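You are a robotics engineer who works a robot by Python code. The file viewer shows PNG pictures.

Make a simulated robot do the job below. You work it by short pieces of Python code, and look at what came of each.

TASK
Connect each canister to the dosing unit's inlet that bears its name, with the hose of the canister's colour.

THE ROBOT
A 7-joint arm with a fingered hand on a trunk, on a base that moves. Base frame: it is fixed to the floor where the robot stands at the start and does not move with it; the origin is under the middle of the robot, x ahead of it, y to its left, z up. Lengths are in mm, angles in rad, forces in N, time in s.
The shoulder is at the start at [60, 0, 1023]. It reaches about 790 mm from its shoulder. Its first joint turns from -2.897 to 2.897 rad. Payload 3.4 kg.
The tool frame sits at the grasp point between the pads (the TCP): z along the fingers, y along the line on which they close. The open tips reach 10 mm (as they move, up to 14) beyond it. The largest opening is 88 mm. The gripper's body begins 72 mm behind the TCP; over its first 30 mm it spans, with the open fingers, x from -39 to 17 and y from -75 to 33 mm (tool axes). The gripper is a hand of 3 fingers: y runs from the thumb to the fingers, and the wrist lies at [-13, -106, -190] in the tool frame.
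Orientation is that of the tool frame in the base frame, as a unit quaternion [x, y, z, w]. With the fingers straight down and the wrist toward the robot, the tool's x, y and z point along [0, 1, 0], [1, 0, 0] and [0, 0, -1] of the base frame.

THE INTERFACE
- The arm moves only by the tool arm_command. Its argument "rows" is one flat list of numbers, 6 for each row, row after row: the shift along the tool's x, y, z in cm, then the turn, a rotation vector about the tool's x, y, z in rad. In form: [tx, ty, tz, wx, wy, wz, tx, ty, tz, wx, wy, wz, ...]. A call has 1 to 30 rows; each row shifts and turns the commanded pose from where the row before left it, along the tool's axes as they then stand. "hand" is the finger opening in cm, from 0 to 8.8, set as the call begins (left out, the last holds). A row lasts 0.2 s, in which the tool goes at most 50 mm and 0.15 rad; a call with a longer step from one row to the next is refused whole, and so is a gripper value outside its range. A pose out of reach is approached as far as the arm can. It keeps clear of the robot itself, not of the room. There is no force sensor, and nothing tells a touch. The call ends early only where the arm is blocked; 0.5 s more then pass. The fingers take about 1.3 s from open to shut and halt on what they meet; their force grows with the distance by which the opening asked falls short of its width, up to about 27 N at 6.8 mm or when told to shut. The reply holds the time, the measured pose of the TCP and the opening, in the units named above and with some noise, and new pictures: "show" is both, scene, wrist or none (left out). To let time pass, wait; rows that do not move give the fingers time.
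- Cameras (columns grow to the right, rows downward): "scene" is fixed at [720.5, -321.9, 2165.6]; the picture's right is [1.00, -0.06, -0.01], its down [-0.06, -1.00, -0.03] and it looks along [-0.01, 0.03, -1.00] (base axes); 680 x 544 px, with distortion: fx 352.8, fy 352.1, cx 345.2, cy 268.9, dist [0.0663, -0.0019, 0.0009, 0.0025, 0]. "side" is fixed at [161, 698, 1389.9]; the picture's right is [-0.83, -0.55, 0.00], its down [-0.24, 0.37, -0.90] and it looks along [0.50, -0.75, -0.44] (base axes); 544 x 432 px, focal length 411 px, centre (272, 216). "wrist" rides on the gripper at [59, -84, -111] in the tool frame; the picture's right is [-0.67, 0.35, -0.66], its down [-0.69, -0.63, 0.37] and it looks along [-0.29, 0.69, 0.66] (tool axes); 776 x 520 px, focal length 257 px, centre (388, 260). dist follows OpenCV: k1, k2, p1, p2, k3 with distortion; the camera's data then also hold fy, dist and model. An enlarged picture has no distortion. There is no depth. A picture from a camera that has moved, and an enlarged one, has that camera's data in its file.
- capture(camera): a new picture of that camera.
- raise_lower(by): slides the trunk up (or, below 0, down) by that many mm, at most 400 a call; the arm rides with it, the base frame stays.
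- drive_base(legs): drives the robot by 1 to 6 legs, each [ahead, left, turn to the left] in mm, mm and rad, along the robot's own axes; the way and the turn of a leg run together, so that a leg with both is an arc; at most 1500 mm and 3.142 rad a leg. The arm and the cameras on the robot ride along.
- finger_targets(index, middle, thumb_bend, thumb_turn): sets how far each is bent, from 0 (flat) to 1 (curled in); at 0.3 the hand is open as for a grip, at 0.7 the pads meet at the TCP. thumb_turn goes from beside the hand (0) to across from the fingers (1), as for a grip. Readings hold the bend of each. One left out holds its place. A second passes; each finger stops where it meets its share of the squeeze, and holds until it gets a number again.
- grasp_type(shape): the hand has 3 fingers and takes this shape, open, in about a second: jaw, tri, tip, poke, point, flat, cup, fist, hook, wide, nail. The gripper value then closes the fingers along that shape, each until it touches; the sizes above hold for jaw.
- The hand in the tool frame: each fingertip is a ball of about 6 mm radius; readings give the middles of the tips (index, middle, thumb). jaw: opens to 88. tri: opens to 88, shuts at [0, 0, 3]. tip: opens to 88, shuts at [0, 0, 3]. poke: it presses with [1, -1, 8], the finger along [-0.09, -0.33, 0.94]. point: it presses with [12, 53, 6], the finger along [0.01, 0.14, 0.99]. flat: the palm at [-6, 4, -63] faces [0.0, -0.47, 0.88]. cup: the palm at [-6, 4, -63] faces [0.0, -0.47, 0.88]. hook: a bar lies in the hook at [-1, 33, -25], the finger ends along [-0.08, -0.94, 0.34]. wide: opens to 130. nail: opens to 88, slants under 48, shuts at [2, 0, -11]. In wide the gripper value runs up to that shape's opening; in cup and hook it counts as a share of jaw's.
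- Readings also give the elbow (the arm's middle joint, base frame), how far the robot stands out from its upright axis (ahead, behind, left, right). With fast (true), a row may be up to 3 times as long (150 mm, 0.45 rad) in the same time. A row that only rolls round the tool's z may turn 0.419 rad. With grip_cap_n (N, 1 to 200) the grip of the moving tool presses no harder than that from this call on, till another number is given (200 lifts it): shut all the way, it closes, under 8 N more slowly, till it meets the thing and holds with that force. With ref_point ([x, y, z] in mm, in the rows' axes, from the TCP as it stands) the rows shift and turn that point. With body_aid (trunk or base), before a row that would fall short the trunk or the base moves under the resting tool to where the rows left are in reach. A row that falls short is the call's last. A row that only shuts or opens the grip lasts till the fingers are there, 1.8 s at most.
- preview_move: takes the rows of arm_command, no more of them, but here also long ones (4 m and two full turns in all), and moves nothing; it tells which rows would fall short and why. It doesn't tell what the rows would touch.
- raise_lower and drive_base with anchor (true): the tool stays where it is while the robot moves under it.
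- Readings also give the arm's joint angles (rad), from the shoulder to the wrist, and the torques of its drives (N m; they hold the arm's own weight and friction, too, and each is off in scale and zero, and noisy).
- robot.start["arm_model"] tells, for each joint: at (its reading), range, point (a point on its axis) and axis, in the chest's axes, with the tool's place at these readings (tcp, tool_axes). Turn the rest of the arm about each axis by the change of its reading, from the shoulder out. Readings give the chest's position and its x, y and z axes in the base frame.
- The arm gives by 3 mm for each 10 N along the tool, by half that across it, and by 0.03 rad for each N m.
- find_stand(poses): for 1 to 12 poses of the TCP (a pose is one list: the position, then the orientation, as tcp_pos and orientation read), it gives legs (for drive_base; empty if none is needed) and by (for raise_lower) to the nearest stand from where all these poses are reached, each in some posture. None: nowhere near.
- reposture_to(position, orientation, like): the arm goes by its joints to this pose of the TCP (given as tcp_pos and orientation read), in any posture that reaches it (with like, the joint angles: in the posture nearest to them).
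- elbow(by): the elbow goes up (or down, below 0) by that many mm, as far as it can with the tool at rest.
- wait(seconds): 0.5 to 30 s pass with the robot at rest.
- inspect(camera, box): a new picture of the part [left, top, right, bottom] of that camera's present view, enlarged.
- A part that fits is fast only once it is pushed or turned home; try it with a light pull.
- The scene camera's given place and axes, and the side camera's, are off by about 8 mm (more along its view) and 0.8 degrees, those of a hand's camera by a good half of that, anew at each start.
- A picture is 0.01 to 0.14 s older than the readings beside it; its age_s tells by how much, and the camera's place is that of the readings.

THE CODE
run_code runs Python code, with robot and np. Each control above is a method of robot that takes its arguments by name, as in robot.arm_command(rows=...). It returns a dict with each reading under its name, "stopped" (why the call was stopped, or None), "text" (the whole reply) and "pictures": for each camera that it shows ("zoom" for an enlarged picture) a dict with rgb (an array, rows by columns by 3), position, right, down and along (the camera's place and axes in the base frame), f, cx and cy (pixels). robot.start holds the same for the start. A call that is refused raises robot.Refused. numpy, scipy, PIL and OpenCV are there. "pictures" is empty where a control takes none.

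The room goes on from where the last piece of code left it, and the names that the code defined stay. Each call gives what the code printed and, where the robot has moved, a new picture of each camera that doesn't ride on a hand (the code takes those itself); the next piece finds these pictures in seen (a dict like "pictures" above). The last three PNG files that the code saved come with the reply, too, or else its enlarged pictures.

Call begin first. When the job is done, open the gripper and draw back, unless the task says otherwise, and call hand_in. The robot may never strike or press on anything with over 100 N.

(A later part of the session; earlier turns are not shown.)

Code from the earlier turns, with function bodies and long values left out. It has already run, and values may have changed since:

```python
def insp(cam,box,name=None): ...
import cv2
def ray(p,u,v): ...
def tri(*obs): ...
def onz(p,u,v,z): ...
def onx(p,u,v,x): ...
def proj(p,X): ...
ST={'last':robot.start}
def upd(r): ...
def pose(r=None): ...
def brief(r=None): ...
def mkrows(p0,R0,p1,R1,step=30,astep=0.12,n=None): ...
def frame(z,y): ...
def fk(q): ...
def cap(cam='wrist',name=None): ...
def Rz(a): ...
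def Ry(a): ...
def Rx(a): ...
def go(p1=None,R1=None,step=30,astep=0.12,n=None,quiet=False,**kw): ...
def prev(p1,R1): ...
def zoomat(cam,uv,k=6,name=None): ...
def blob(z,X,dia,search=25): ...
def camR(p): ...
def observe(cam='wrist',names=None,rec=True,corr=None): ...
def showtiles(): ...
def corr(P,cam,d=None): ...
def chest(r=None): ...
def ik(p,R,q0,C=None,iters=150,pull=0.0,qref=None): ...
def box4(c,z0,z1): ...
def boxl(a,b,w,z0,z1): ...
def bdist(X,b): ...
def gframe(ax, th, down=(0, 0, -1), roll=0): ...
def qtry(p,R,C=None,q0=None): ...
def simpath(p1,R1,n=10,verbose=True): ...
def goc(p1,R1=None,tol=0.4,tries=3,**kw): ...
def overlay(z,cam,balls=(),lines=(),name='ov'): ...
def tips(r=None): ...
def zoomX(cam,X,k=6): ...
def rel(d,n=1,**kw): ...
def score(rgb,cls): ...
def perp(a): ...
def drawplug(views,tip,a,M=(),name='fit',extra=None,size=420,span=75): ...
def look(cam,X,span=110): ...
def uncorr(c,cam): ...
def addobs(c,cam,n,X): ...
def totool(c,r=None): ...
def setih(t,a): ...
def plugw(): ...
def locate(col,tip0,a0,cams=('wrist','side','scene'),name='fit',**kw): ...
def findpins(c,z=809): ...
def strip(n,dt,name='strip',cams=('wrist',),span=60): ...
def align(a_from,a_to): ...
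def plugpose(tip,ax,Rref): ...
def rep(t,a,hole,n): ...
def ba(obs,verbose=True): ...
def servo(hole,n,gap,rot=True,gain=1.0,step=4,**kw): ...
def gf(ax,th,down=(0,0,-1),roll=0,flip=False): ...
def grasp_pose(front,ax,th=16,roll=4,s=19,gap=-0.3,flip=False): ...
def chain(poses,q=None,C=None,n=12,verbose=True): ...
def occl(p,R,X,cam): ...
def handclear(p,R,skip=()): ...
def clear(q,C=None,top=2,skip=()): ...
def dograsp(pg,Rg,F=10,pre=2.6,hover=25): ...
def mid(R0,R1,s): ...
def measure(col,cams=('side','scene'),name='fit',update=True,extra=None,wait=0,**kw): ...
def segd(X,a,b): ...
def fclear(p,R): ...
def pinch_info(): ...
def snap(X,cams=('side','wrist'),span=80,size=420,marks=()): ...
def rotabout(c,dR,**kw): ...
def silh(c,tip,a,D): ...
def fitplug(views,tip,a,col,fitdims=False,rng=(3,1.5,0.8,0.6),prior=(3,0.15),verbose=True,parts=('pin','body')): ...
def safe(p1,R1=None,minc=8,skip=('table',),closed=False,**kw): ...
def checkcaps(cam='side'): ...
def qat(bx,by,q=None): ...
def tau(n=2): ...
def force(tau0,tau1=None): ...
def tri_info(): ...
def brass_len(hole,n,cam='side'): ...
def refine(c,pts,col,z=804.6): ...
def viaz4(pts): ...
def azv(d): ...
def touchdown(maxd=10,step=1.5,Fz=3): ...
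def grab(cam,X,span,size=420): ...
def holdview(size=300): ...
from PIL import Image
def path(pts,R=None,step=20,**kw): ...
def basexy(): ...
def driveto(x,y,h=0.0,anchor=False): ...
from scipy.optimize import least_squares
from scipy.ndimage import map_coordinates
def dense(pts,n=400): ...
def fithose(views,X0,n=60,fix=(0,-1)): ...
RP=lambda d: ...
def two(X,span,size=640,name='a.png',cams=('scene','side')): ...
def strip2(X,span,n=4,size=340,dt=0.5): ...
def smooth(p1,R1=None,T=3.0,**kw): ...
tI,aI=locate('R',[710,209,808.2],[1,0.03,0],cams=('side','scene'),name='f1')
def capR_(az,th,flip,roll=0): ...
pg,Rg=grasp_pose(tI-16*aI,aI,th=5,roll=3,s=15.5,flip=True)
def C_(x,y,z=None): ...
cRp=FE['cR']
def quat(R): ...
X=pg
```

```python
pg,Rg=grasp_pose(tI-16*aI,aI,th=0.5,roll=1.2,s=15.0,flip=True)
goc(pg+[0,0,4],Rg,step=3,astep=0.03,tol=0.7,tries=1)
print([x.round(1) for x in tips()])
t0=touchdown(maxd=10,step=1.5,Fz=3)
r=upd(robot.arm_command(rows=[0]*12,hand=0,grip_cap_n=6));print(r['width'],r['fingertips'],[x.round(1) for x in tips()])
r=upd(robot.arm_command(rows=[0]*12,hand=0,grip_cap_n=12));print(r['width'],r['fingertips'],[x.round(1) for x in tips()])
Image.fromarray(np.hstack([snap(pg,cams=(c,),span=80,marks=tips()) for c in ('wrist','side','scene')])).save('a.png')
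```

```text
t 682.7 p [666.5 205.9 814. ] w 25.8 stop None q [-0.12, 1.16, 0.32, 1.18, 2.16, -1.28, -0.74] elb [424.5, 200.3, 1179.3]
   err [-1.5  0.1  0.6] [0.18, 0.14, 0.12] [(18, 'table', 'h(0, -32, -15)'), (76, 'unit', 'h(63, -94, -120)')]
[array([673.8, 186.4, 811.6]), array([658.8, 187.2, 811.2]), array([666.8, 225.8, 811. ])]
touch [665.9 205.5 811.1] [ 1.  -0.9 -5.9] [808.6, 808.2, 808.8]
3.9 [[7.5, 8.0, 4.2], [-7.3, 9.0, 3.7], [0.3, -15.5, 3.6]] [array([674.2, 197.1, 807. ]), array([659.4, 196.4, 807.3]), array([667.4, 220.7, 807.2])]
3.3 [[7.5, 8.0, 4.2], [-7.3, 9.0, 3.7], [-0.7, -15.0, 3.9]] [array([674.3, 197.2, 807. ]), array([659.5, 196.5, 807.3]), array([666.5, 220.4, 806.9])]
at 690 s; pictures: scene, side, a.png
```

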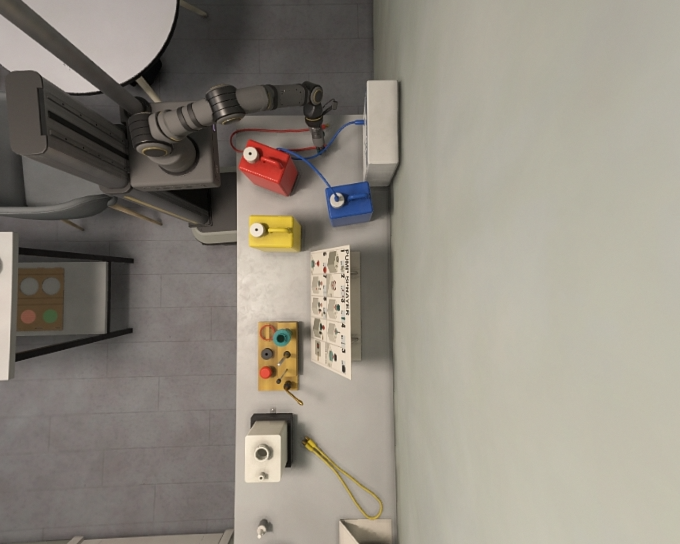

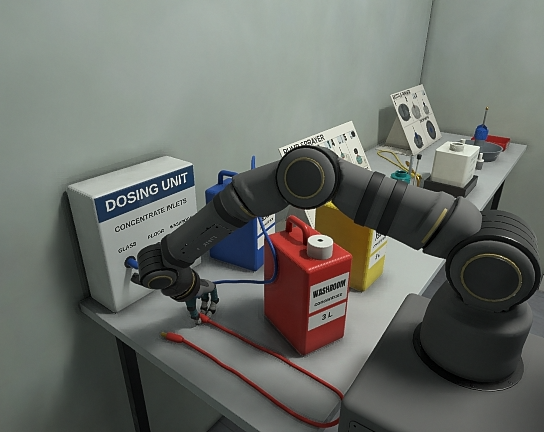

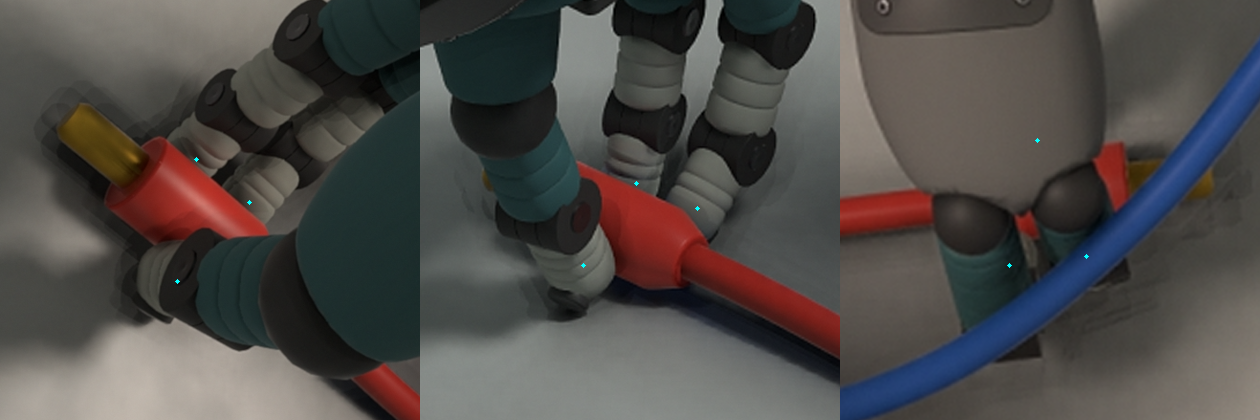

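```python
p,R=pose();setih(tI+[0,3.3,0],aI)
rel([0,0,8],n=3);rel([0,8,14],n=3)
upd(robot.arm_command(rows=[0]*6,hand=0,grip_cap_n=15))
rel([-3,50,12],n=7)
t,a,V=measure('R',cams=('wrist','side','scene'),wait=0.5,rng=(5,3,1.5,0.8,0.6));tri_info()
two([600,240,860],420)
```

```text
tip [696.  268.  840.6] axis [0.999, 0.046, 0.011] n [43, 26, 21] med 0.09 sd [0.09, 0.11, 0.19]
in hand [32.4 -5.8  1.3] [0.998, -0.064, -0.004] w 4.6
(s 7.8 beyond 3.0) (s 25.1 beyond 3.6) (s 16.4 beyond 0.9) theta -0.2 yaw -3.7 w 4.6
at 695 s; pictures: scene, side, fit.png, a.png
```

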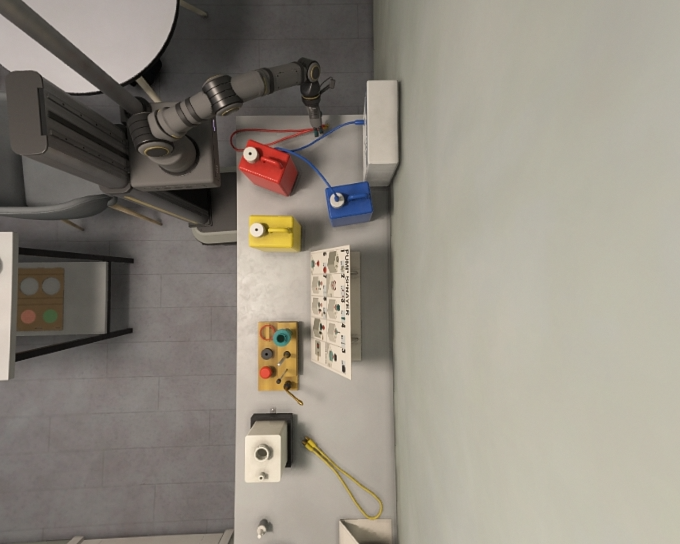

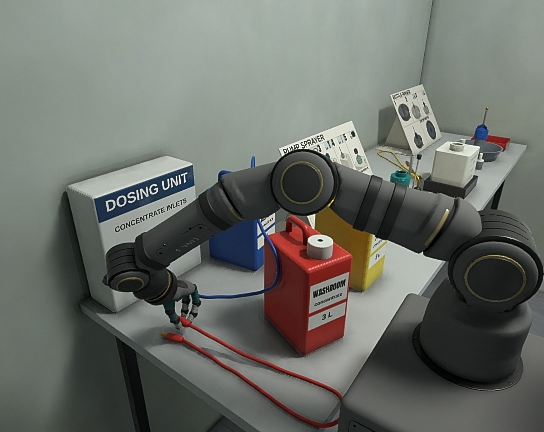

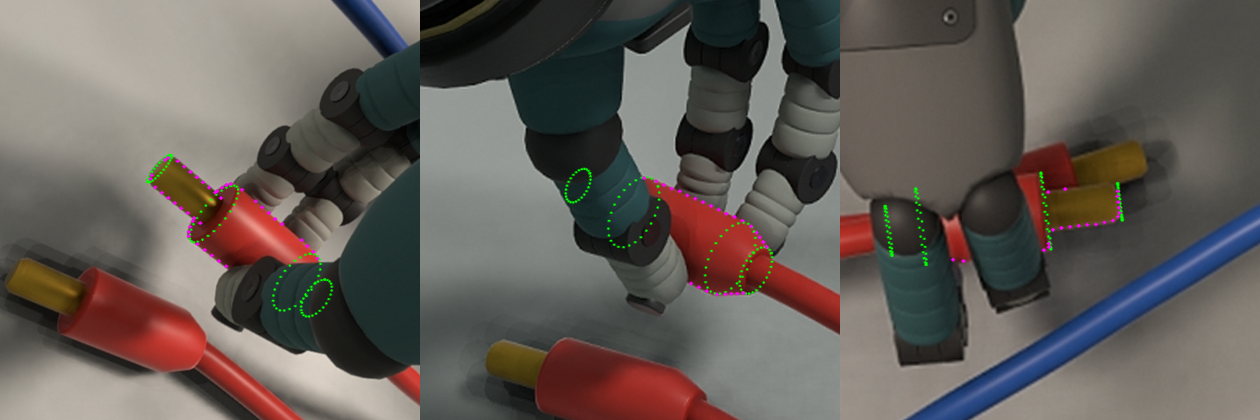

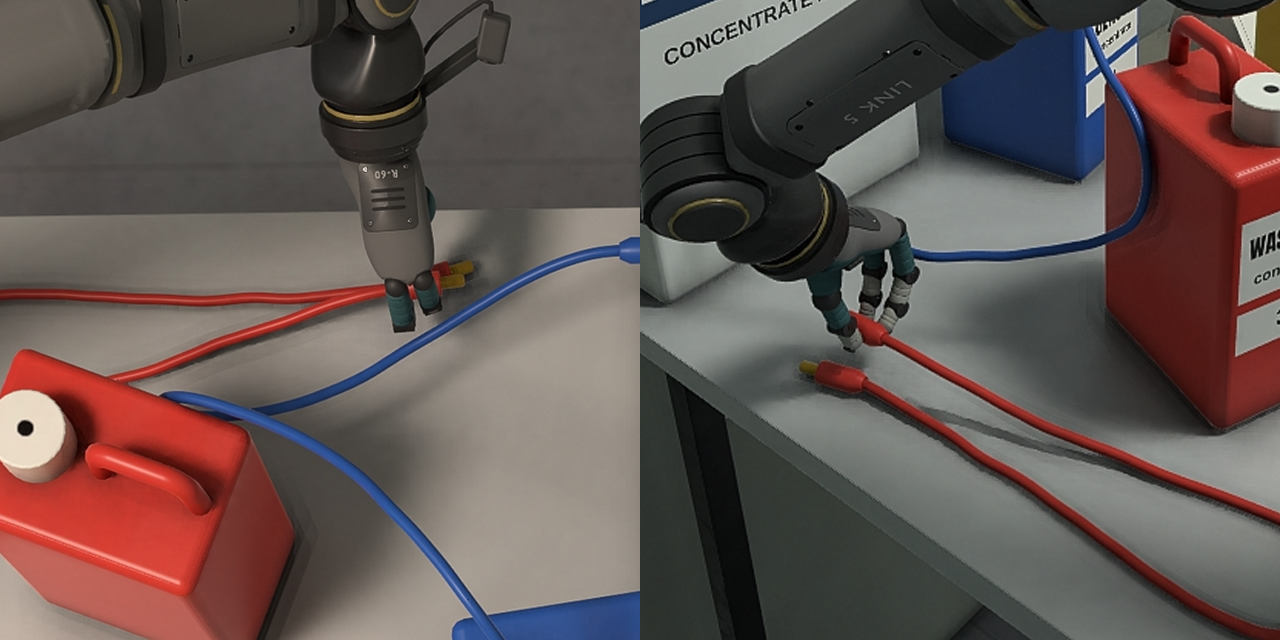

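```python
print(ST['last']['fingertips'],ST['last']['bend'])
for i in range(2):
    t,a,V=measure('R',cams=('wrist','side','scene'),wait=3);tri_info();print(ST['last']['fingertips'],ST['last']['bend'])
```

```text
[[9.5, 7.7, 4.4], [-7.7, 9.6, 5.1], [-0.5, -13.6, 2.3]] [0.67, 0.67, 0.68, 1.0]
tip [696.  267.9 840.7] axis [0.999, 0.047, 0.016] n [44, 26, 23] med 0.07 sd [0.09, 0.09, 0.18]
in hand [32.5 -5.7  1.2] [0.998, -0.065, -0.009] w 4.6
(s 7.8 beyond 3.0) (s 25.1 beyond 3.5) (s 16.4 beyond 0.8) theta -0.5 yaw -3.7 w 4.6
[[9.5, 7.7, 4.4], [-7.7, 9.6, 5.1], [-0.5, -13.6, 2.3]] [0.67, 0.67, 0.68, 1.0]
tip [695.9 267.9 840.6] axis [0.999, 0.048, 0.017] n [44, 26, 23] med 0.08 sd [0.1, 0.11, 0.19]
in hand [32.4 -5.7  1.2] [0.998, -0.066, -0.01] w 4.6
(s 7.8 beyond 2.9) (s 25.1 beyond 3.4) (s 16.4 beyond 0.7) theta -0.6 yaw -3.8 w 4.6
[[9.5, 7.7, 4.4], [-7.7, 9.6, 5.1], [-0.5, -13.6, 2.3]] [0.67, 0.67, 0.68, 1.0]
at 701 s; pictures: scene, side, fit.png
```

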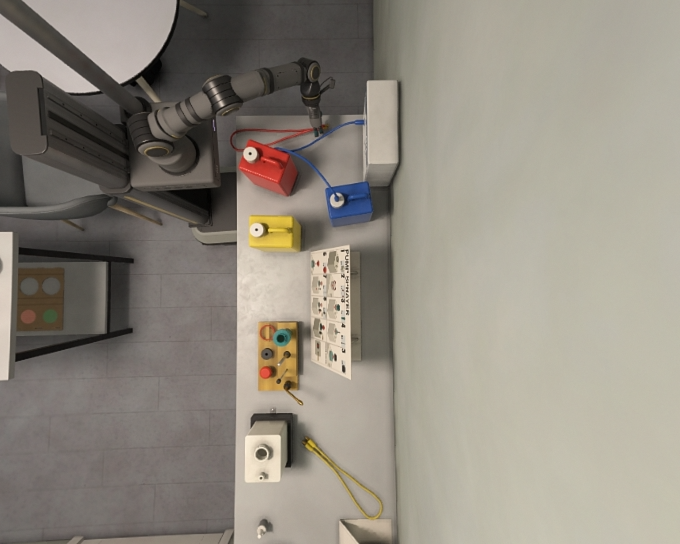

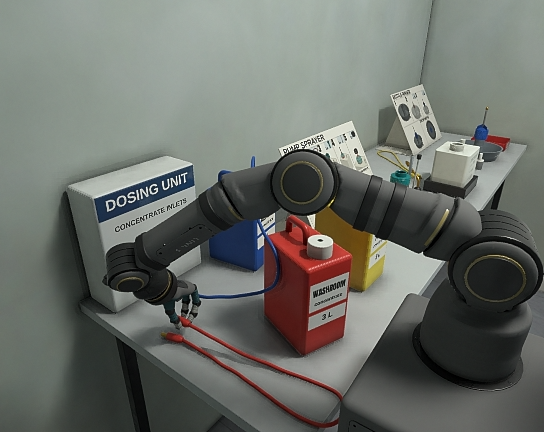

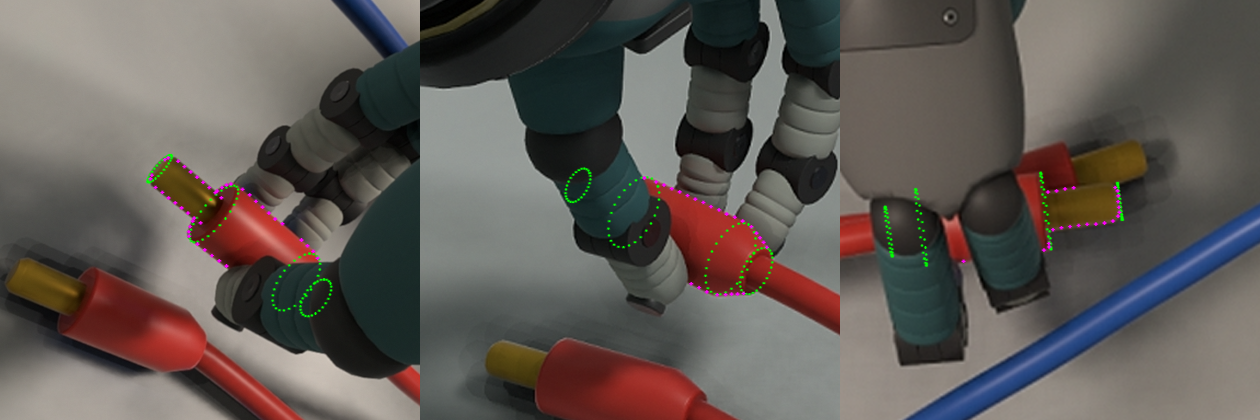

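```python
def plan(steps,q=None):
    q=np.array(ST['last']['joint angles'] if q is None else q);cp,cR=chest();C=(cp.copy(),cR)
    t,R,_,_=fk(q);p=cR@t+cp;R=cR@R
    for s in steps:
        if s[0]=='b':
            c1=np.array([s[1]+2,s[2],C[0][2]]);bad=0;mx=0
            for u in np.linspace(0,1,9)[1:]: q,ok=ik(p,R,q,(C[0]+(c1-C[0])*u,cR));bad+=not ok;mx=max(mx,q[3])
            C=(c1,cR);print('base',s[1:],q.round(2).tolist(),'fail',bad,'maxj4 %.2f'%mx,clear(q,C))
        else:
            q=chain([(s[0],s[1])],q,C);p,R=np.array(s[0],float),s[1]
    return q
p,R=pose()
R2=mid(R,capR_(-80,1,True),0.5);R3=capR_(-80,1,True)
STEPS=[([640,280,920],R),([570,270,1020],R2),('b',50,130),([500,240,1080],R3),('b',-40,60),([470,200,1085],capR_(-40,1,True)),('b',-70,-60),([450,150,1085],capR_(-10,1,True)),('b',-60,-170),([444,120,1080],capR_(22,1,True)),([444,120,1042],capR_(22,1,True))]
STEPS=[(s if isinstance(s[0],str) else (s[0],s[1])) for s in STEPS]
def plan(steps,q=None):
    q=np.array(ST['last']['joint angles'] if q is None else q);cp,cR=chest();C=(cp.copy(),cR)
    t,R,_,_=fk(q);p=cR@t+cp;R=cR@R
    for s in steps:
        if isinstance(s[0],str):
            c1=np.array([s[1]+2,s[2],C[0][2]]);bad=0;mx=0
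            for u in np.linspace(0,1,9)[1:]: q,ok=ik(p,R,q,(C[0]+(c1-C[0])*u,cR));bad+=not ok;mx=max(mx,q[3])
            C=(c1,cR);print('base',s[1:],q.round(2).tolist(),'fail',bad,'maxj4 %.2f'%mx,clear(q,C))
        else:
            q=chain([(s[0],s[1])],q,C);p,R=np.array(s[0],float),s[1]
    return q
plan(STEPS)
```

```text
[-0.21, 0.94, 0.42, 1.24, 2.25, -1.51, -0.73] fail 0 minj6 1.43 maxstep 0.02 worst (52, 'table', 'h(0, -32, -15)', 0.08) end [(122, 'unit', 'h(63, -94, -120)'), (123, 'table', 'h(0, -32, -15)')]
[-0.42, 0.78, 0.39, 1.49, 1.9, -1.88, -1.48] fail 0 minj6 1.56 maxstep 0.06 worst (123, 'red', 'h(-12, 42, -35)', 0.08) end [(135, 'red', 'h(-10, 32, -15)'), (164, 'capR', 'h(-10, 32, -15)')]
base (50, 130) [-0.51, 1.05, 0.33, 0.97, 1.79, -1.93, -1.72] fail 0 maxj4 1.43 [(134, 'red', 'h(-10, 32, -15)'), (164, 'capR', 'h(-10, 32, -15)')]
[-0.52, 0.53, 0.36, 1.97, 1.48, -1.71, -2.23] fail 0 minj6 1.71 maxstep 0.09 worst (101, 'red', 'h(0, -32, -15)', 1.0) end [(101, 'red', 'h(0, -32, -15)'), (112, 'capR', 'h(0, -32, -15)')]
base (-40, 60) [-0.59, 0.87, 0.31, 1.37, 1.38, -1.68, -2.5] fail 0 maxj4 1.91 [(101, 'red', 'h(0, -32, -15)'), (112, 'capR', 'h(0, -32, -15)')]
[-0.39, 0.29, 0.28, 2.31, 0.77, -1.2, -1.99] fail 0 minj6 1.20 maxstep 0.11 worst (65, 'capR', 'h(0, -32, -15)', 1.0) end [(65, 'capR', 'h(0, -32, -15)'), (76, 'red', 'h(0, -32, -15)')]
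base (-70, -60) [-0.55, 0.59, 0.35, 1.85, 0.95, -1.25, -2.26] fail 0 maxj4 2.26 [(65, 'capR', 'h(0, -32, -15)'), (76, 'red', 'h(0, -32, -15)')]
[-0.25, 0.27, 0.26, 2.35, 0.04, -1.02, -1.65] fail 0 minj6 1.02 maxstep 0.10 worst (50, 'capR', 'h(0, -32, -15)', 0.67) end [(50, 'capR', 'h(0, -32, -15)'), (56, 'redH', 'h(0, -32, -15)')]
base (-60, -170) [-0.47, 0.44, 0.36, 2.1, 0.38, -1.01, -1.93] fail 0 maxj4 2.32 [(50, 'capR', 'h(0, -32, -15)'), (56, 'redH', 'h(0, -32, -15)')]
[-0.12, 0.39, 0.28, 2.18, -0.77, -1.05, -1.25] fail 0 minj6 0.97 maxstep 0.10 worst (35, 'capR', 'h(10, 32, -15)', 1.0) end [(35, 'capR', 'h(10, 32, -15)'), (41, 'redH', 'h(0, -32, -15)')]
[-0.13, 0.52, 0.26, 2.16, -0.75, -1.12, -1.34] fail 0 minj6 1.05 maxstep 0.01 worst (0, 'capR', 'h(10, 32, -15)', 1.0) end [(0, 'capR', 'h(10, 32, -15)'), (23, 'red', 'h(10, 32, -15)')]
at 701 s; pictures: none, as the robot has not moved
```

```python
go(STEPS[0][0],STEPS[0][1],step=12)
go(STEPS[1][0],STEPS[1][1],step=12,astep=0.07)
driveto(50,130,anchor=True)
t,a,V=measure('R',cams=('wrist','scene'),wait=0.5,update=False)
two([520,260,900],520)
```

```text
t 703.1 p [638.  282.  920.7] w 4.6 stop None q [-0.21, 0.94, 0.43, 1.22, 2.25, -1.52, -0.73] elb [397.0, 220.3, 1232.8]
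   err [-2.   2.   0.7] [0.0, 0.0, 0.0]
t 706.7 p [ 571.5  269.5 1020.4] w 4.6 stop None q [-0.47, 0.78, 0.32, 1.47, 1.93, -1.85, -1.48] elb [354.8, 263.9, 1270.0]
   err [ 1.5 -0.5  0.4] [-0.36, 0.08, -0.3]
[-66.76866660521944, -31.366784338867983, 0.001] -> [ 49.2 130.1  -0. ] None
t 709.0 p [ 570.6  270.3 1020.4] w 4.1 stop None q [-0.53, 1.07, 0.27, 0.93, 1.83, -1.9, -1.74] elb [315.7, 263.1, 1206.6]
tip [589.5 285.5 993.4] axis [0.623, 0.443, -0.644] n [38, 24] med 0.05 sd [0.23, 0.19, 0.17]
in hand [35.8 -6.2  2.2] [0.996, -0.073, -0.046] w 3.9
at 709 s; pictures: scene, side, fit.png, a.png
```

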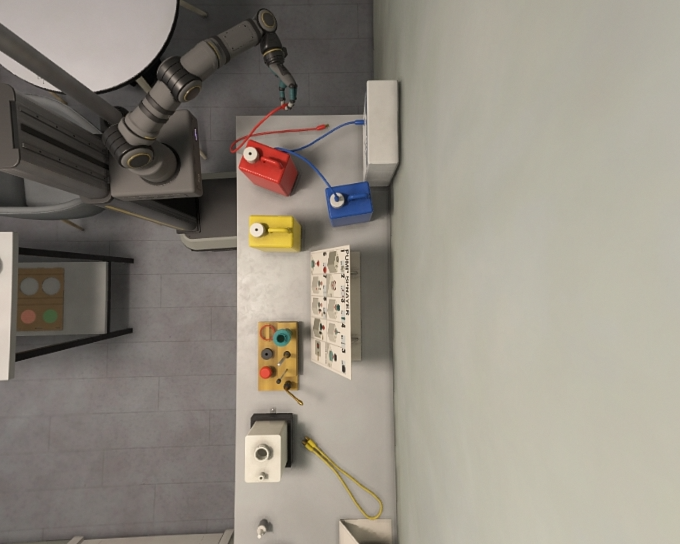

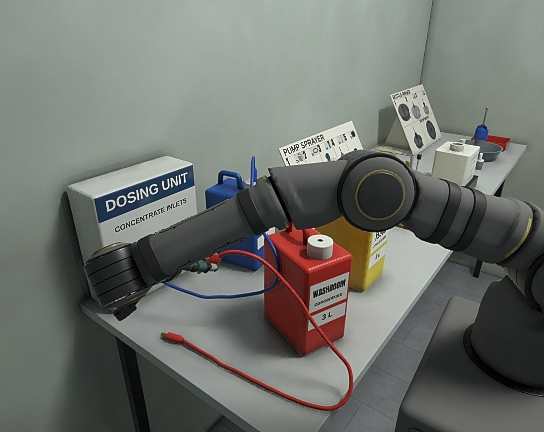

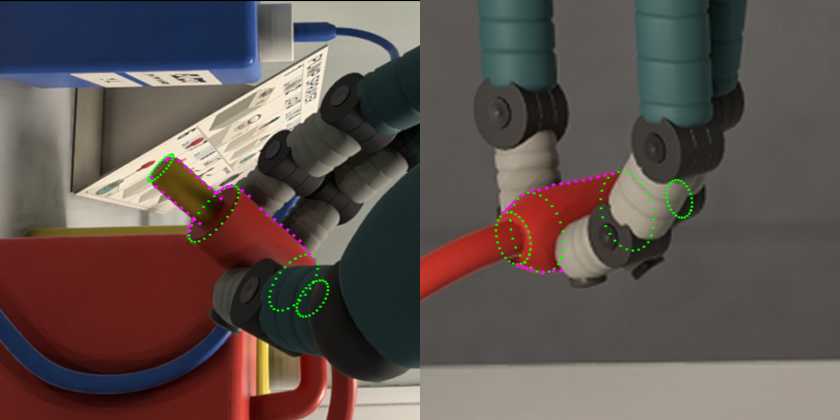

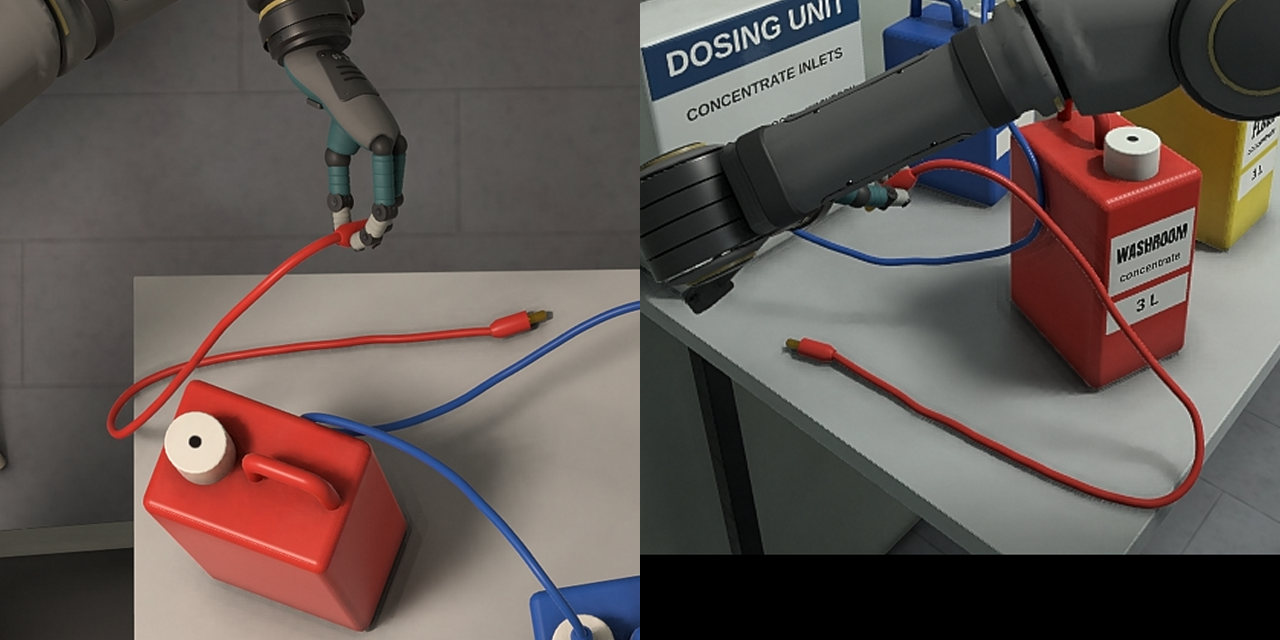

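```python
for az in (-135,-125,-115,-105,-95,-85,-75):
    R=capR_(az,1,True);o=[]
    for gap in (3,-8):
        p=cRp+[0,0,32.4+gap]-R@[0,-4,1.5];o.append([occl(p,R,cRp,c) for c in ('side','scene')]+[occl(p,R,cRp+[0,0,gap+10],c) for c in ('side','scene')])
    p=cRp+[0,0,16.4]-R@[0,-4,1.5]
    print(az,o,handclear(p,R,skip=('capR',)))
for az in (-95,-110):
    R3=capR_(az,1,True)
    plan([([500,240,1075],R3),([444,125,1085],R3),([444,120,1043],R3)])
```

```text
-135 [[8, -2, 0, -3], [0, -3, 0, -3]] [(-10, 'redH', 0), (24, 'red', 2)]
-125 [[3, 0, -3, -1], [-2, -1, -3, -1]] [(-5, 'redH', 0), (24, 'red', 2)]
-115 [[-3, 1, -8, 0], [-8, 0, -7, 1]] [(0, 'redH', 0), (24, 'red', 2)]
-105 [[-1, 3, -1, 3], [-2, 3, -1, 3]] [(7, 'redH', 0), (24, 'red', 2)]
-95 [[-11, 5, -3, 5], [-3, 5, -1, 5]] [(13, 'redH', 0), (24, 'red', 2)]
-85 [[-18, 7, -9, 7], [-9, 7, -7, 7]] [(20, 'redH', 0), (24, 'red', 2)]
-75 [[-12, 9, -2, 7], [-2, 7, -1, 7]] [(24, 'red', 2), (26, 'redH', 0)]
[-0.57, 0.7, 0.28, 1.7, 1.63, -1.85, -2.3] fail 0 minj6 1.85 maxstep 0.06 worst (104, 'red', 'h(0, -32, -15)', 1.0) end [(104, 'red', 'h(0, -32, -15)'), (118, 'capR', 'h(0, -32, -15)')]
[-0.42, 0.34, 0.25, 2.25, 1.62, -1.68, -2.12] fail 0 minj6 1.68 maxstep 0.05 worst (32, 'redH', 'h(10, 32, -15)', 1.0) end [(32, 'redH', 'h(10, 32, -15)'), (41, 'capR', 'h(10, 32, -15)')]
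[-0.43, 0.48, 0.23, 2.25, 1.6, -1.69, -1.98] fail 0 minj6 1.68 maxstep 0.01 worst (5, 'capR', 'h(10, 32, -15)', 1.0) end [(5, 'capR', 'h(10, 32, -15)'), (13, 'redH', 'h(10, 32, -15)')]
[-0.6, 0.85, 0.2, 1.41, 1.76, -1.99, -2.38] fail 0 minj6 1.92 maxstep 0.06 worst (110, 'red', 'h(10, 32, -15)', 1.0) end [(110, 'red', 'h(10, 32, -15)'), (121, 'capR', 'h(10, 32, -15)')]
[-0.45, 0.47, 0.18, 2.02, 1.78, -1.81, -2.18] fail 0 minj6 1.81 maxstep 0.06 worst (26, 'redH', 'h(10, 32, -15)', 1.0) end [(26, 'redH', 'h(10, 32, -15)'), (42, 'capR', 'h(10, 32, -15)')]
[-0.44, 0.59, 0.17, 2.01, 1.78, -1.78, -2.06] fail 0 minj6 1.78 maxstep 0.01 worst (4, 'redH', 'h(10, 32, -15)', 0.92) end [(4, 'redH', 'h(10, 32, -15)'), (7, 'capR', 'h(10, 32, -15)')]
at 709 s; pictures: none, as the robot has not moved
```

```python
R3=capR_(-88,1,True)
go([505,240,1075],R3,step=10,astep=0.06)
go([444,125,1092],R3,step=10)
t,a,V=measure('R',cams=('wrist','side','scene'),wait=1.5,rng=(5,3,1.5,0.8,0.6));tri_info();rep(t,a,cRp,np.array([0,0,-1.]))
two([500,200,950],520)
cap('wrist','w')
```

```text
t 713.4 p [ 504.5  240.1 1073.6] w 3.7 stop None q [-0.62, 0.63, 0.22, 1.8, 1.58, -1.73, -2.26] elb [250.4, 240.6, 1302.0]
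   err [-0.5  0.1 -1.4] [0.03, 0.1, 0.06]
t 716.7 p [ 443.9  125.5 1093. ] w 3.7 stop None q [-0.5, 0.24, 0.19, 2.35, 1.55, -1.59, -2.11] elb [187.6, 182.1, 1356.7]
   err [-0.1  0.5  1. ] [-0.03, 0.04, 0.24]
tip [ 439.1  125.1 1059.6] axis [-0.109, 0.051, -0.993] n [7, 20, 15] med 0.12 sd [0.42, 0.47, 0.31]
in hand [33.4 -4.9  0.8] [0.993, -0.108, -0.039] w 3.7
(s 9.2 beyond 2.6) (s 25.5 beyond 1.4) (s 16.7 beyond 0.7) theta -2.3 yaw -6.2 w 3.7
gap 32.4 lat -5.1 -5.5  ang -6.3 -2.9
at 719 s; pictures: scene, side, fit.png, a.png, w.png
```

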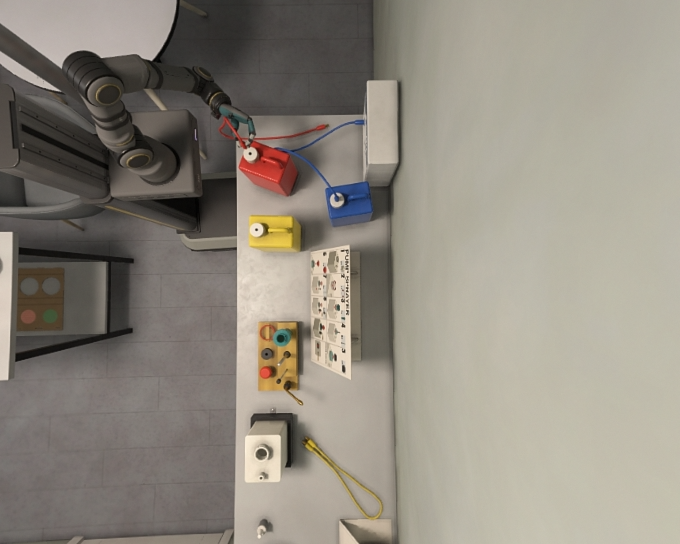

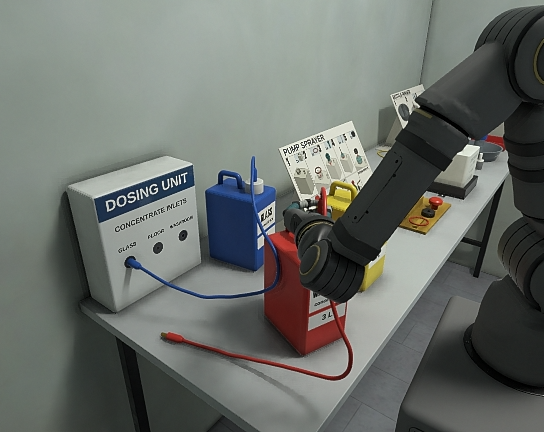

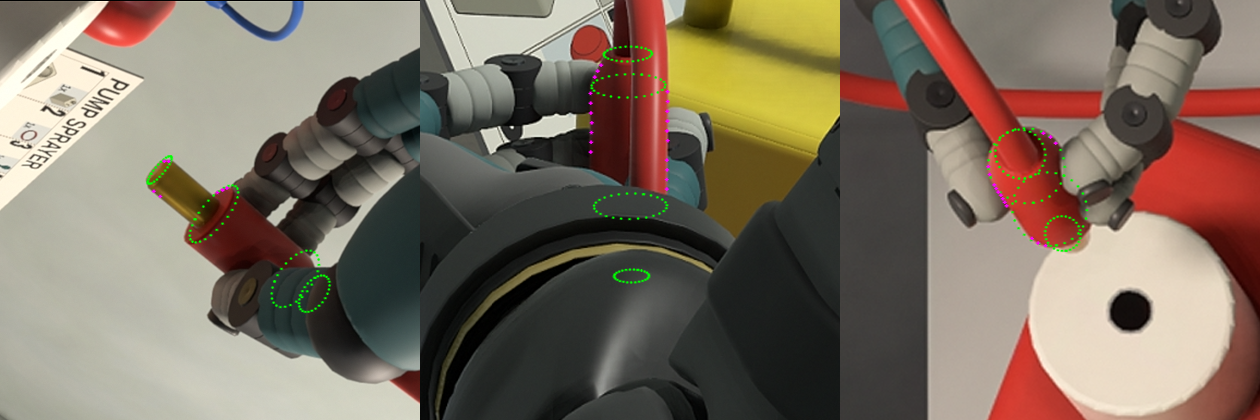

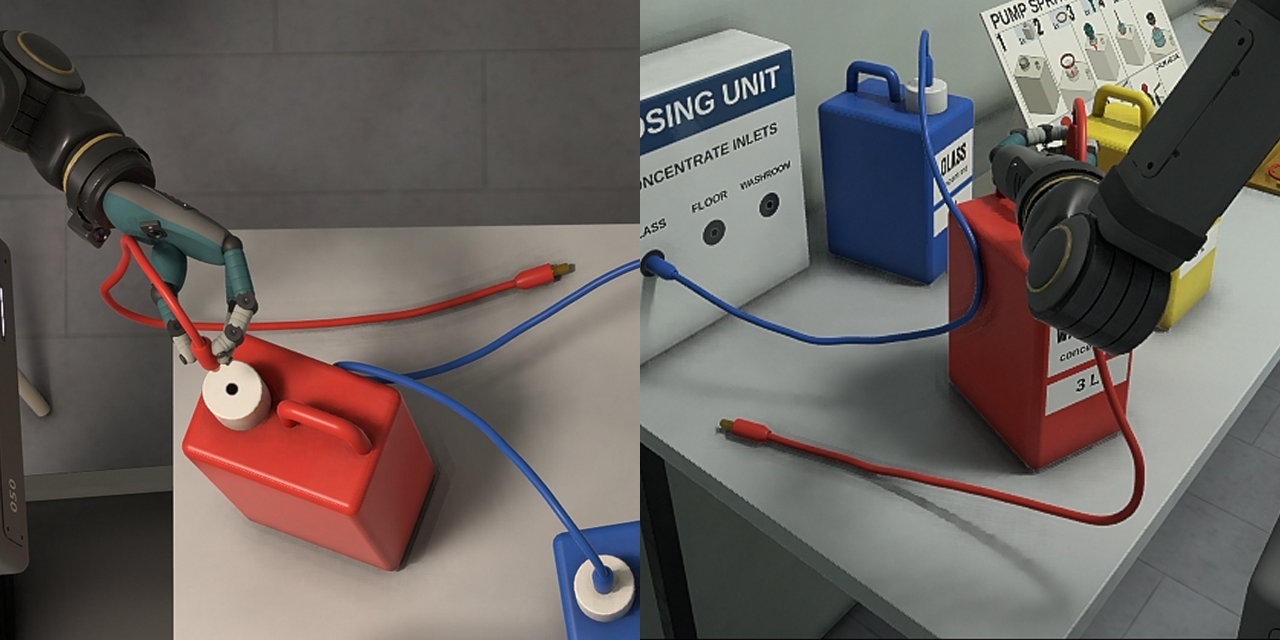

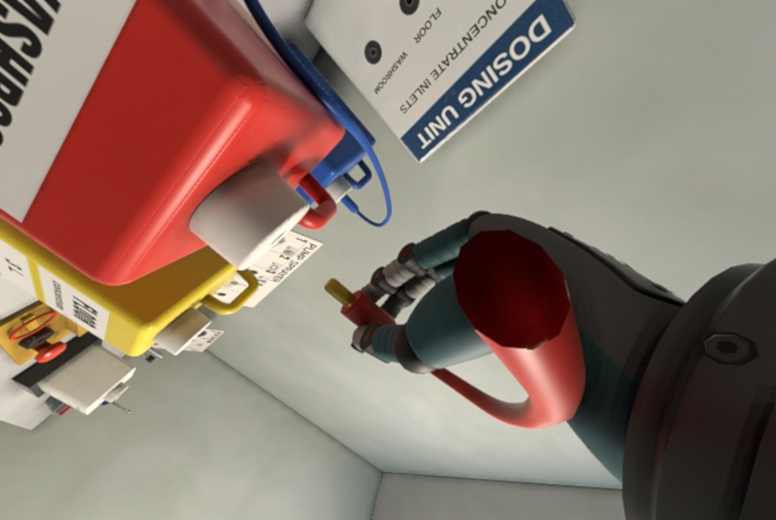

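```python
t0,a0=plugw()
V=[look(c,t0-a0*18,span=100) for c in ('wrist','side','scene')]
def crop(c,X,span,size=420,f=None,marks=()):
    px=c['f']/((np.array(X)-c['position'])@c['along']);ce=proj(c,X);k=size/(span*px)
    A=np.array([[k,0,size/2-k*ce[0]],[0,k,size/2-k*ce[1]]]);src=c['rgb'] if f is None else f
    im=cv2.warpAffine(src,A,(size,size),flags=cv2.INTER_CUBIC)
    if im.ndim==2: im=np.dstack([(np.clip(im,0,1.3)/1.3*255).astype(np.uint8)]*3)
    for m in marks:
        uv=A@np.r_[proj(c,m),1];cv2.circle(im,(int(uv[0]),int(uv[1])),2,(0,255,255),-1)
    return im
X=t0-a0*18
Image.fromarray(np.vstack([np.hstack([crop(c,X,70,marks=[t0]),crop(c,X,70,f=score(c['rgb'],'brass')),crop(c,X,70,f=score(c['rgb'],'R'))]) for c in (V[0],V[2])])).save('a.png')
```

```text
at 719 s; pictures: a.png
```

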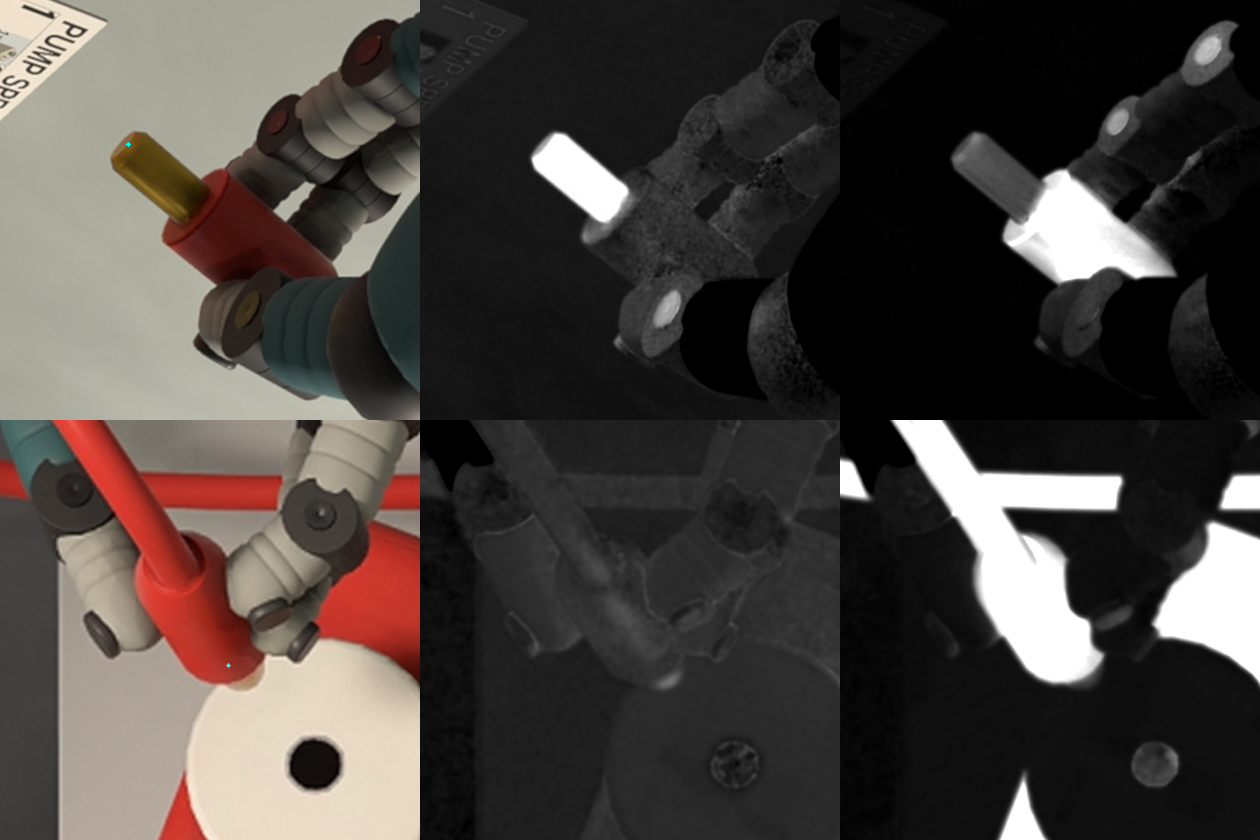

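```python
p,R=pose()
for st in ([32.4,-5.7,1.2],[33,-3,3]):
    tt=p+R@np.array(st);aa=R@np.array([0.998,-0.065,-0.01])
    t,a,M=fitplug([V[0],V[2]],tt,aa,'R',rng=(4,3,2,1.5,1.0,0.8,0.6),prior=(6,0.2));print(R.T@(t-p),(R.T@a).round(3).tolist())
drawplug([V[0],V[2]],t,a,M,'fit',span=70)
t2,a2,M2=fitplug([V[0]],tt,aa,'R',rng=(4,3,2,1.5,1.0,0.8,0.6),prior=(6,0.2));print(R.T@(t2-p),(R.T@a2).round(3).tolist())
drawplug(V,t2,a2,M2,'fit2',span=70)
```

```text
tip [ 438.5  124.5 1060.8] axis [-0.179, 0.154, -0.972] n [36, 7] med 0.07 sd [0.33, 0.59, 0.55]
[32.2 -5.5  1.4] [0.974, -0.174, -0.144]
tip [ 442.4  119.4 1062.2] axis [-0.166, 0.153, -0.974] n [33, 5] med 0.04 sd [1.74, 2.53, 0.59]
[30.7 -1.8  6.7] [0.977, -0.161, -0.143]
tip [ 441.2  121.2 1060. ] axis [-0.065, 0.031, -0.997] n [39] med 0.02 sd [1.9, 2.69, 0.55]
[32.9 -3.   4.9] [0.998, -0.064, -0.017]
at 719 s; pictures: fit.png, fit2.png
```

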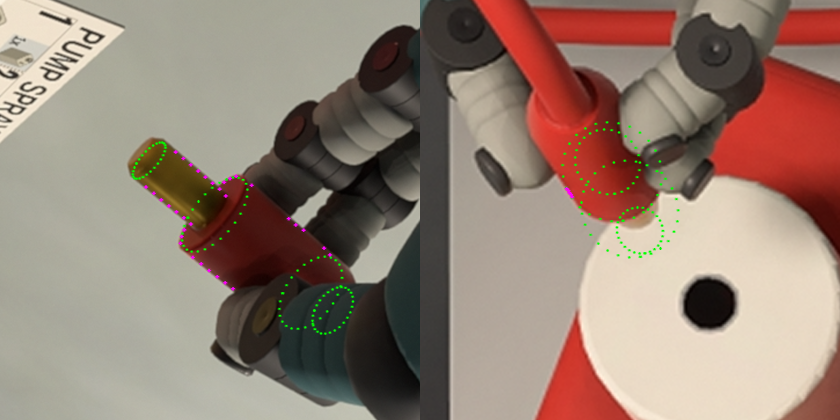

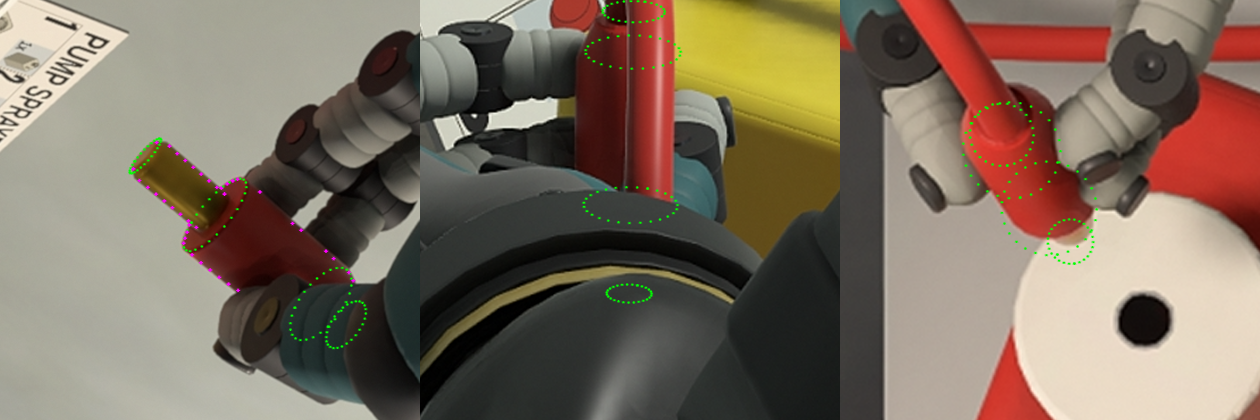

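```python
from scipy.spatial import ConvexHull
RINGS={'pin':[(0,2.9),(1.0,3.72),(16,3.72)],'body':[(16,7.7),(43,7.7),(50,5.0)]}
def projN(c,X):
    d=np.asarray(X)-c['position'];z=d@c['along'];return np.c_[c['cx']+c['f']*(d@c['right'])/z,c['cy']+c['f']*(d@c['down'])/z]
ANG=np.linspace(0,2*np.pi,72,endpoint=False)
def ringpts(tip,a,part):
    u,v=perp(a);return np.vstack([tip-a*s+r*(np.outer(np.cos(ANG),u)+np.outer(np.sin(ANG),v)) for s,r in RINGS[part]])
def hullof(c,tip,a,part):
    P=projN(c,ringpts(tip,a,part));h=ConvexHull(P);return P[h.vertices],h.equations
def fit2(views,tip,a,col,rng=(3,2,1.2,0.8,0.6),prior=(4,0.15),wsig=0.5,verbose=True,mask=None,woff=1.0):
    tip0=np.array(tip,float);a0=np.array(a,float)/np.linalg.norm(a);u,v=perp(a0);x=np.zeros(7)
    SC=[{'pin':score(c['rgb'],'brass'),'body':score(c['rgb'],col)} for c in views]
    if col=='Y': SC=[dict(zip(('pin','body'),yscore(c['rgb']))) for c in views]
    isw=[np.linalg.norm(c['position']-tip0)<300 for c in views]
    def un(x,vi=None):
        aa=a0+u*x[3]+v*x[4];t=tip0+x[:3]
        if vi is not None and isw[vi]: t=t+x[5]*views[vi]['right']+x[6]*views[vi]['down']
        return t,aa/np.linalg.norm(aa)
    for R_ in rng:
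        M=[]
        for vi,c in enumerate(views):
            t,aa=un(x,vi);px=c['f']/((t-c['position'])@c['along']);H={k:hullof(c,t,aa,k) for k in RINGS};h,w=c['rgb'].shape[:2]
            for part,(Pv,eq) in H.items():
                Pc=np.vstack([Pv,Pv[:1]]);L=np.r_[0,np.cumsum(np.linalg.norm(np.diff(Pc,axis=0),axis=1))]
                for l in np.arange(0,L[-1],1.2*px):
                    uv=np.array([np.interp(l,L,Pc[:,0]),np.interp(l,L,Pc[:,1])]);d=eq[:,:2]@uv+eq[:,2];nn=eq[d.argmax(),:2]
                    oe=H['body' if part=='pin' else 'pin'][1]
                    if (oe[:,:2]@uv+oe[:,2]).max()<0.6*px: continue
                    if mask and mask(vi,part,nn,uv): continue
                    m=max(2.5,0.5*px);s=np.arange(-R_*px-m,R_*px+m,0.5);P=uv+np.outer(s,nn)
                    if P.min()<0 or P[:,0].max()>w-1 or P[:,1].max()>h-1: continue
                    f=np.clip(map_coordinates(SC[vi][part],[P[:,1],P[:,0]],order=1),0,1.2);j=int(2*m)
                    g=np.array([f[i-j:i].mean()-f[i+1:i+1+j].mean() for i in range(j,len(s)-j)])
                    if len(g)<3: continue
                    i=g.argmax()
                    if g[i]<0.28 or i==0 or i==len(g)-1 or f[i+j+1:i+2*j+1].mean()>0.6: continue
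                    M.append((vi,part,P[i+j],nn,px))
        def res(x):
            Q={(vi,k):projN(c,ringpts(*un(x,vi),k)) for vi,c in enumerate(views) for k in RINGS};E={k:ConvexHull(q).equations for k,q in Q.items()}
            r=[(E[vi,k][:,:2]@e+E[vi,k][:,2]).max()/px/(wsig if isw[vi] else 0.25) for vi,k,e,nn,px in M]
            return np.array(r+list(x[:3]/prior[0])+list(x[3:5]/prior[1])+list(x[5:]/woff))
        s=least_squares(res,x,loss='cauchy' if R_<1.5 else 'soft_l1',diff_step=None,x_scale=[1,1,1,.03,.03,1,1]);x=s.x
    t,aa=un(x);sd=np.sqrt(np.diag(np.linalg.inv(s.jac.T@s.jac)))
    if verbose: print('tip',t.round(1),'axis',aa.round(3).tolist(),'n',[sum(m[0]==i for m in M) for i in range(len(views))],'med %.2f'%np.median(np.abs(res(x)[:len(M)])),'sd',sd[:3].round(2).tolist(),np.degrees(sd[3:5]).round(1).tolist(),'woff',x[5:].round(2).tolist())
    return t,aa,M,[un(x,vi)[0] for vi in range(len(views))]
def draw2(views,TT,a,M,name='fit',span=70,size=460,extra=()):
    out=[]
    for vi,c in enumerate(views):
        t=TT[vi];X=t-a*16;px=c['f']/((X-c['position'])@c['along']);ce=proj(c,X);k=size/(span*px)
        A=np.array([[k,0,size/2-k*ce[0]],[0,k,size/2-k*ce[1]]]);im=cv2.warpAffine(c['rgb'],A,(size,size),flags=cv2.INTER_CUBIC)
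        for part in RINGS:
            for q in projN(c,ringpts(t,a,part))[::3]:
                q=A@np.r_[q,1];cv2.circle(im,(int(round(q[0])),int(round(q[1]))),0,(0,255,0),-1)
        for m in M:
            if m[0]==vi: q=A@np.r_[m[2],1];cv2.circle(im,(int(round(q[0])),int(round(q[1]))),1,(255,0,255),-1)
        for e in extra:
            q=A@np.r_[proj(c,e),1];cv2.circle(im,(int(round(q[0])),int(round(q[1]))),2,(0,255,255),-1)
        out.append(im)
    Image.fromarray(np.hstack(out)).save(name+'.png')
t,a,M,TT=fit2([V[0],V[2]],[440.5,123.5,1060],[-0.03,0.02,-1],'R');draw2([V[0],V[2]],TT,a,M)
print(R.T@(t-p),(R.T@a).round(3).tolist())
draw2([V[1]],[t],a,[],'fit2')
```

```text
tip [ 441.5  123.6 1061. ] axis [-0.064, 0.034, -0.997] n [55, 32] med 0.13 sd [0.48, 0.61, 1.26] [0.7, 0.5] woff [-2.11, 0.26]
[31.9 -2.6  2.5] [0.998, -0.063, -0.02]
at 719 s; pictures: fit.png, fit2.png
```

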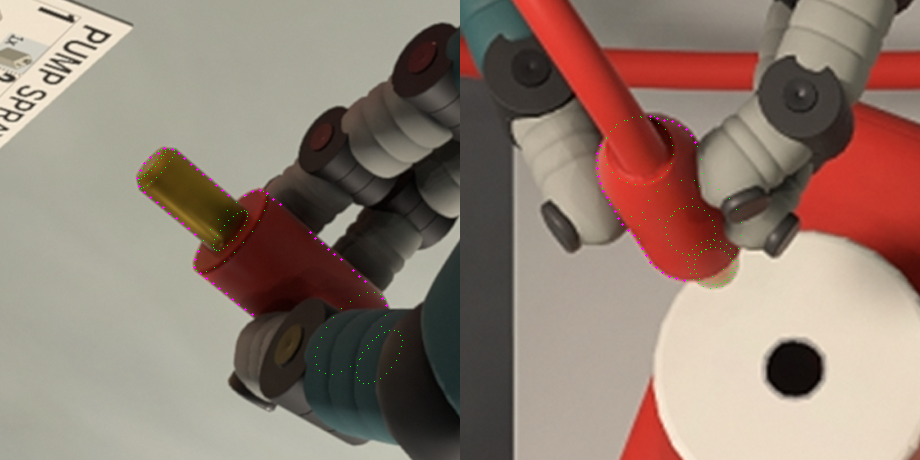

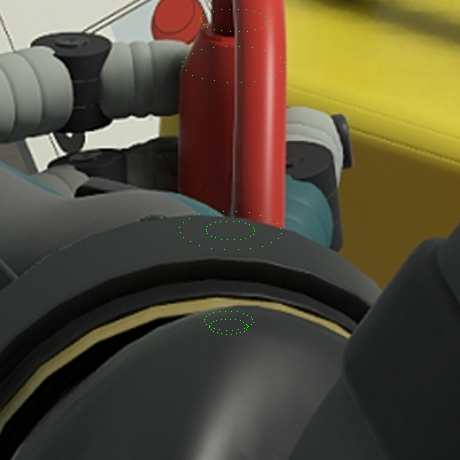

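```python
DN=np.array([0,0,-1.])
msk=lambda vi,part,nn,uv: vi==1 and (nn[0]>0.1 or part=='pin' or nn[1]>0.3)
t,a,M,TT=fit2(V,[442,122.8,1059],a,'R',mask=msk,woff=2);setih(t,a);rep(t,a,cRp,DN)
def meas2(col,hole,n,cams=('wrist','side','scene'),mask=None,wait=0.5,name='fit',update=True,**kw):
    if wait: upd(robot.wait(seconds=wait))
    t0,a0=plugw();V=[look(c,t0-a0*18,span=100) for c in cams]
    t,a,M,TT=fit2(V,t0,a0,col,mask=mask,**kw);draw2(V,TT,a,M,name,extra=[hole] if hole is not None else [])
    p,R=pose();print('in hand',(R.T@(t-p)).round(1),(R.T@a).round(3).tolist(),'w',ST['last']['width'])
    if update: setih(t,a)
    if hole is not None: rep(t,a,hole,n)
    return t,a,V
servo(cRp,DN,18);servo(cRp,DN,7)
t,a,V=meas2('R',cRp,DN,mask=msk,woff=2)
checkcaps('scene')
```

```text
tip [ 441.2  124.1 1059.3] axis [-0.06, 0.028, -0.998] n [56, 20, 31] med 0.14 sd [0.32, 0.36, 0.27] [0.6, 0.4] woff [-1.07, 1.33]
gap 32.1 lat -3.1 -4.5  ang -3.5 -1.6
tip [ 446.   118.8 1034.8] axis [0.065, -0.013, -0.998] n [62, 29, 26] med 0.22 sd [0.29, 0.37, 0.25] [0.8, 0.4] woff [-1.34, 0.26]
in hand [34.7 -1.8  2.4] [1.0, 0.006, 0.007] w 3.0
gap 7.5 lat 1.7 0.8  ang 3.7 0.8
cR none; cY d0 dia 8.6/8.4; cB none; 
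cY [-0.1 -0.1 -0. ]
at 722 s; pictures: scene, side, fit.png
```

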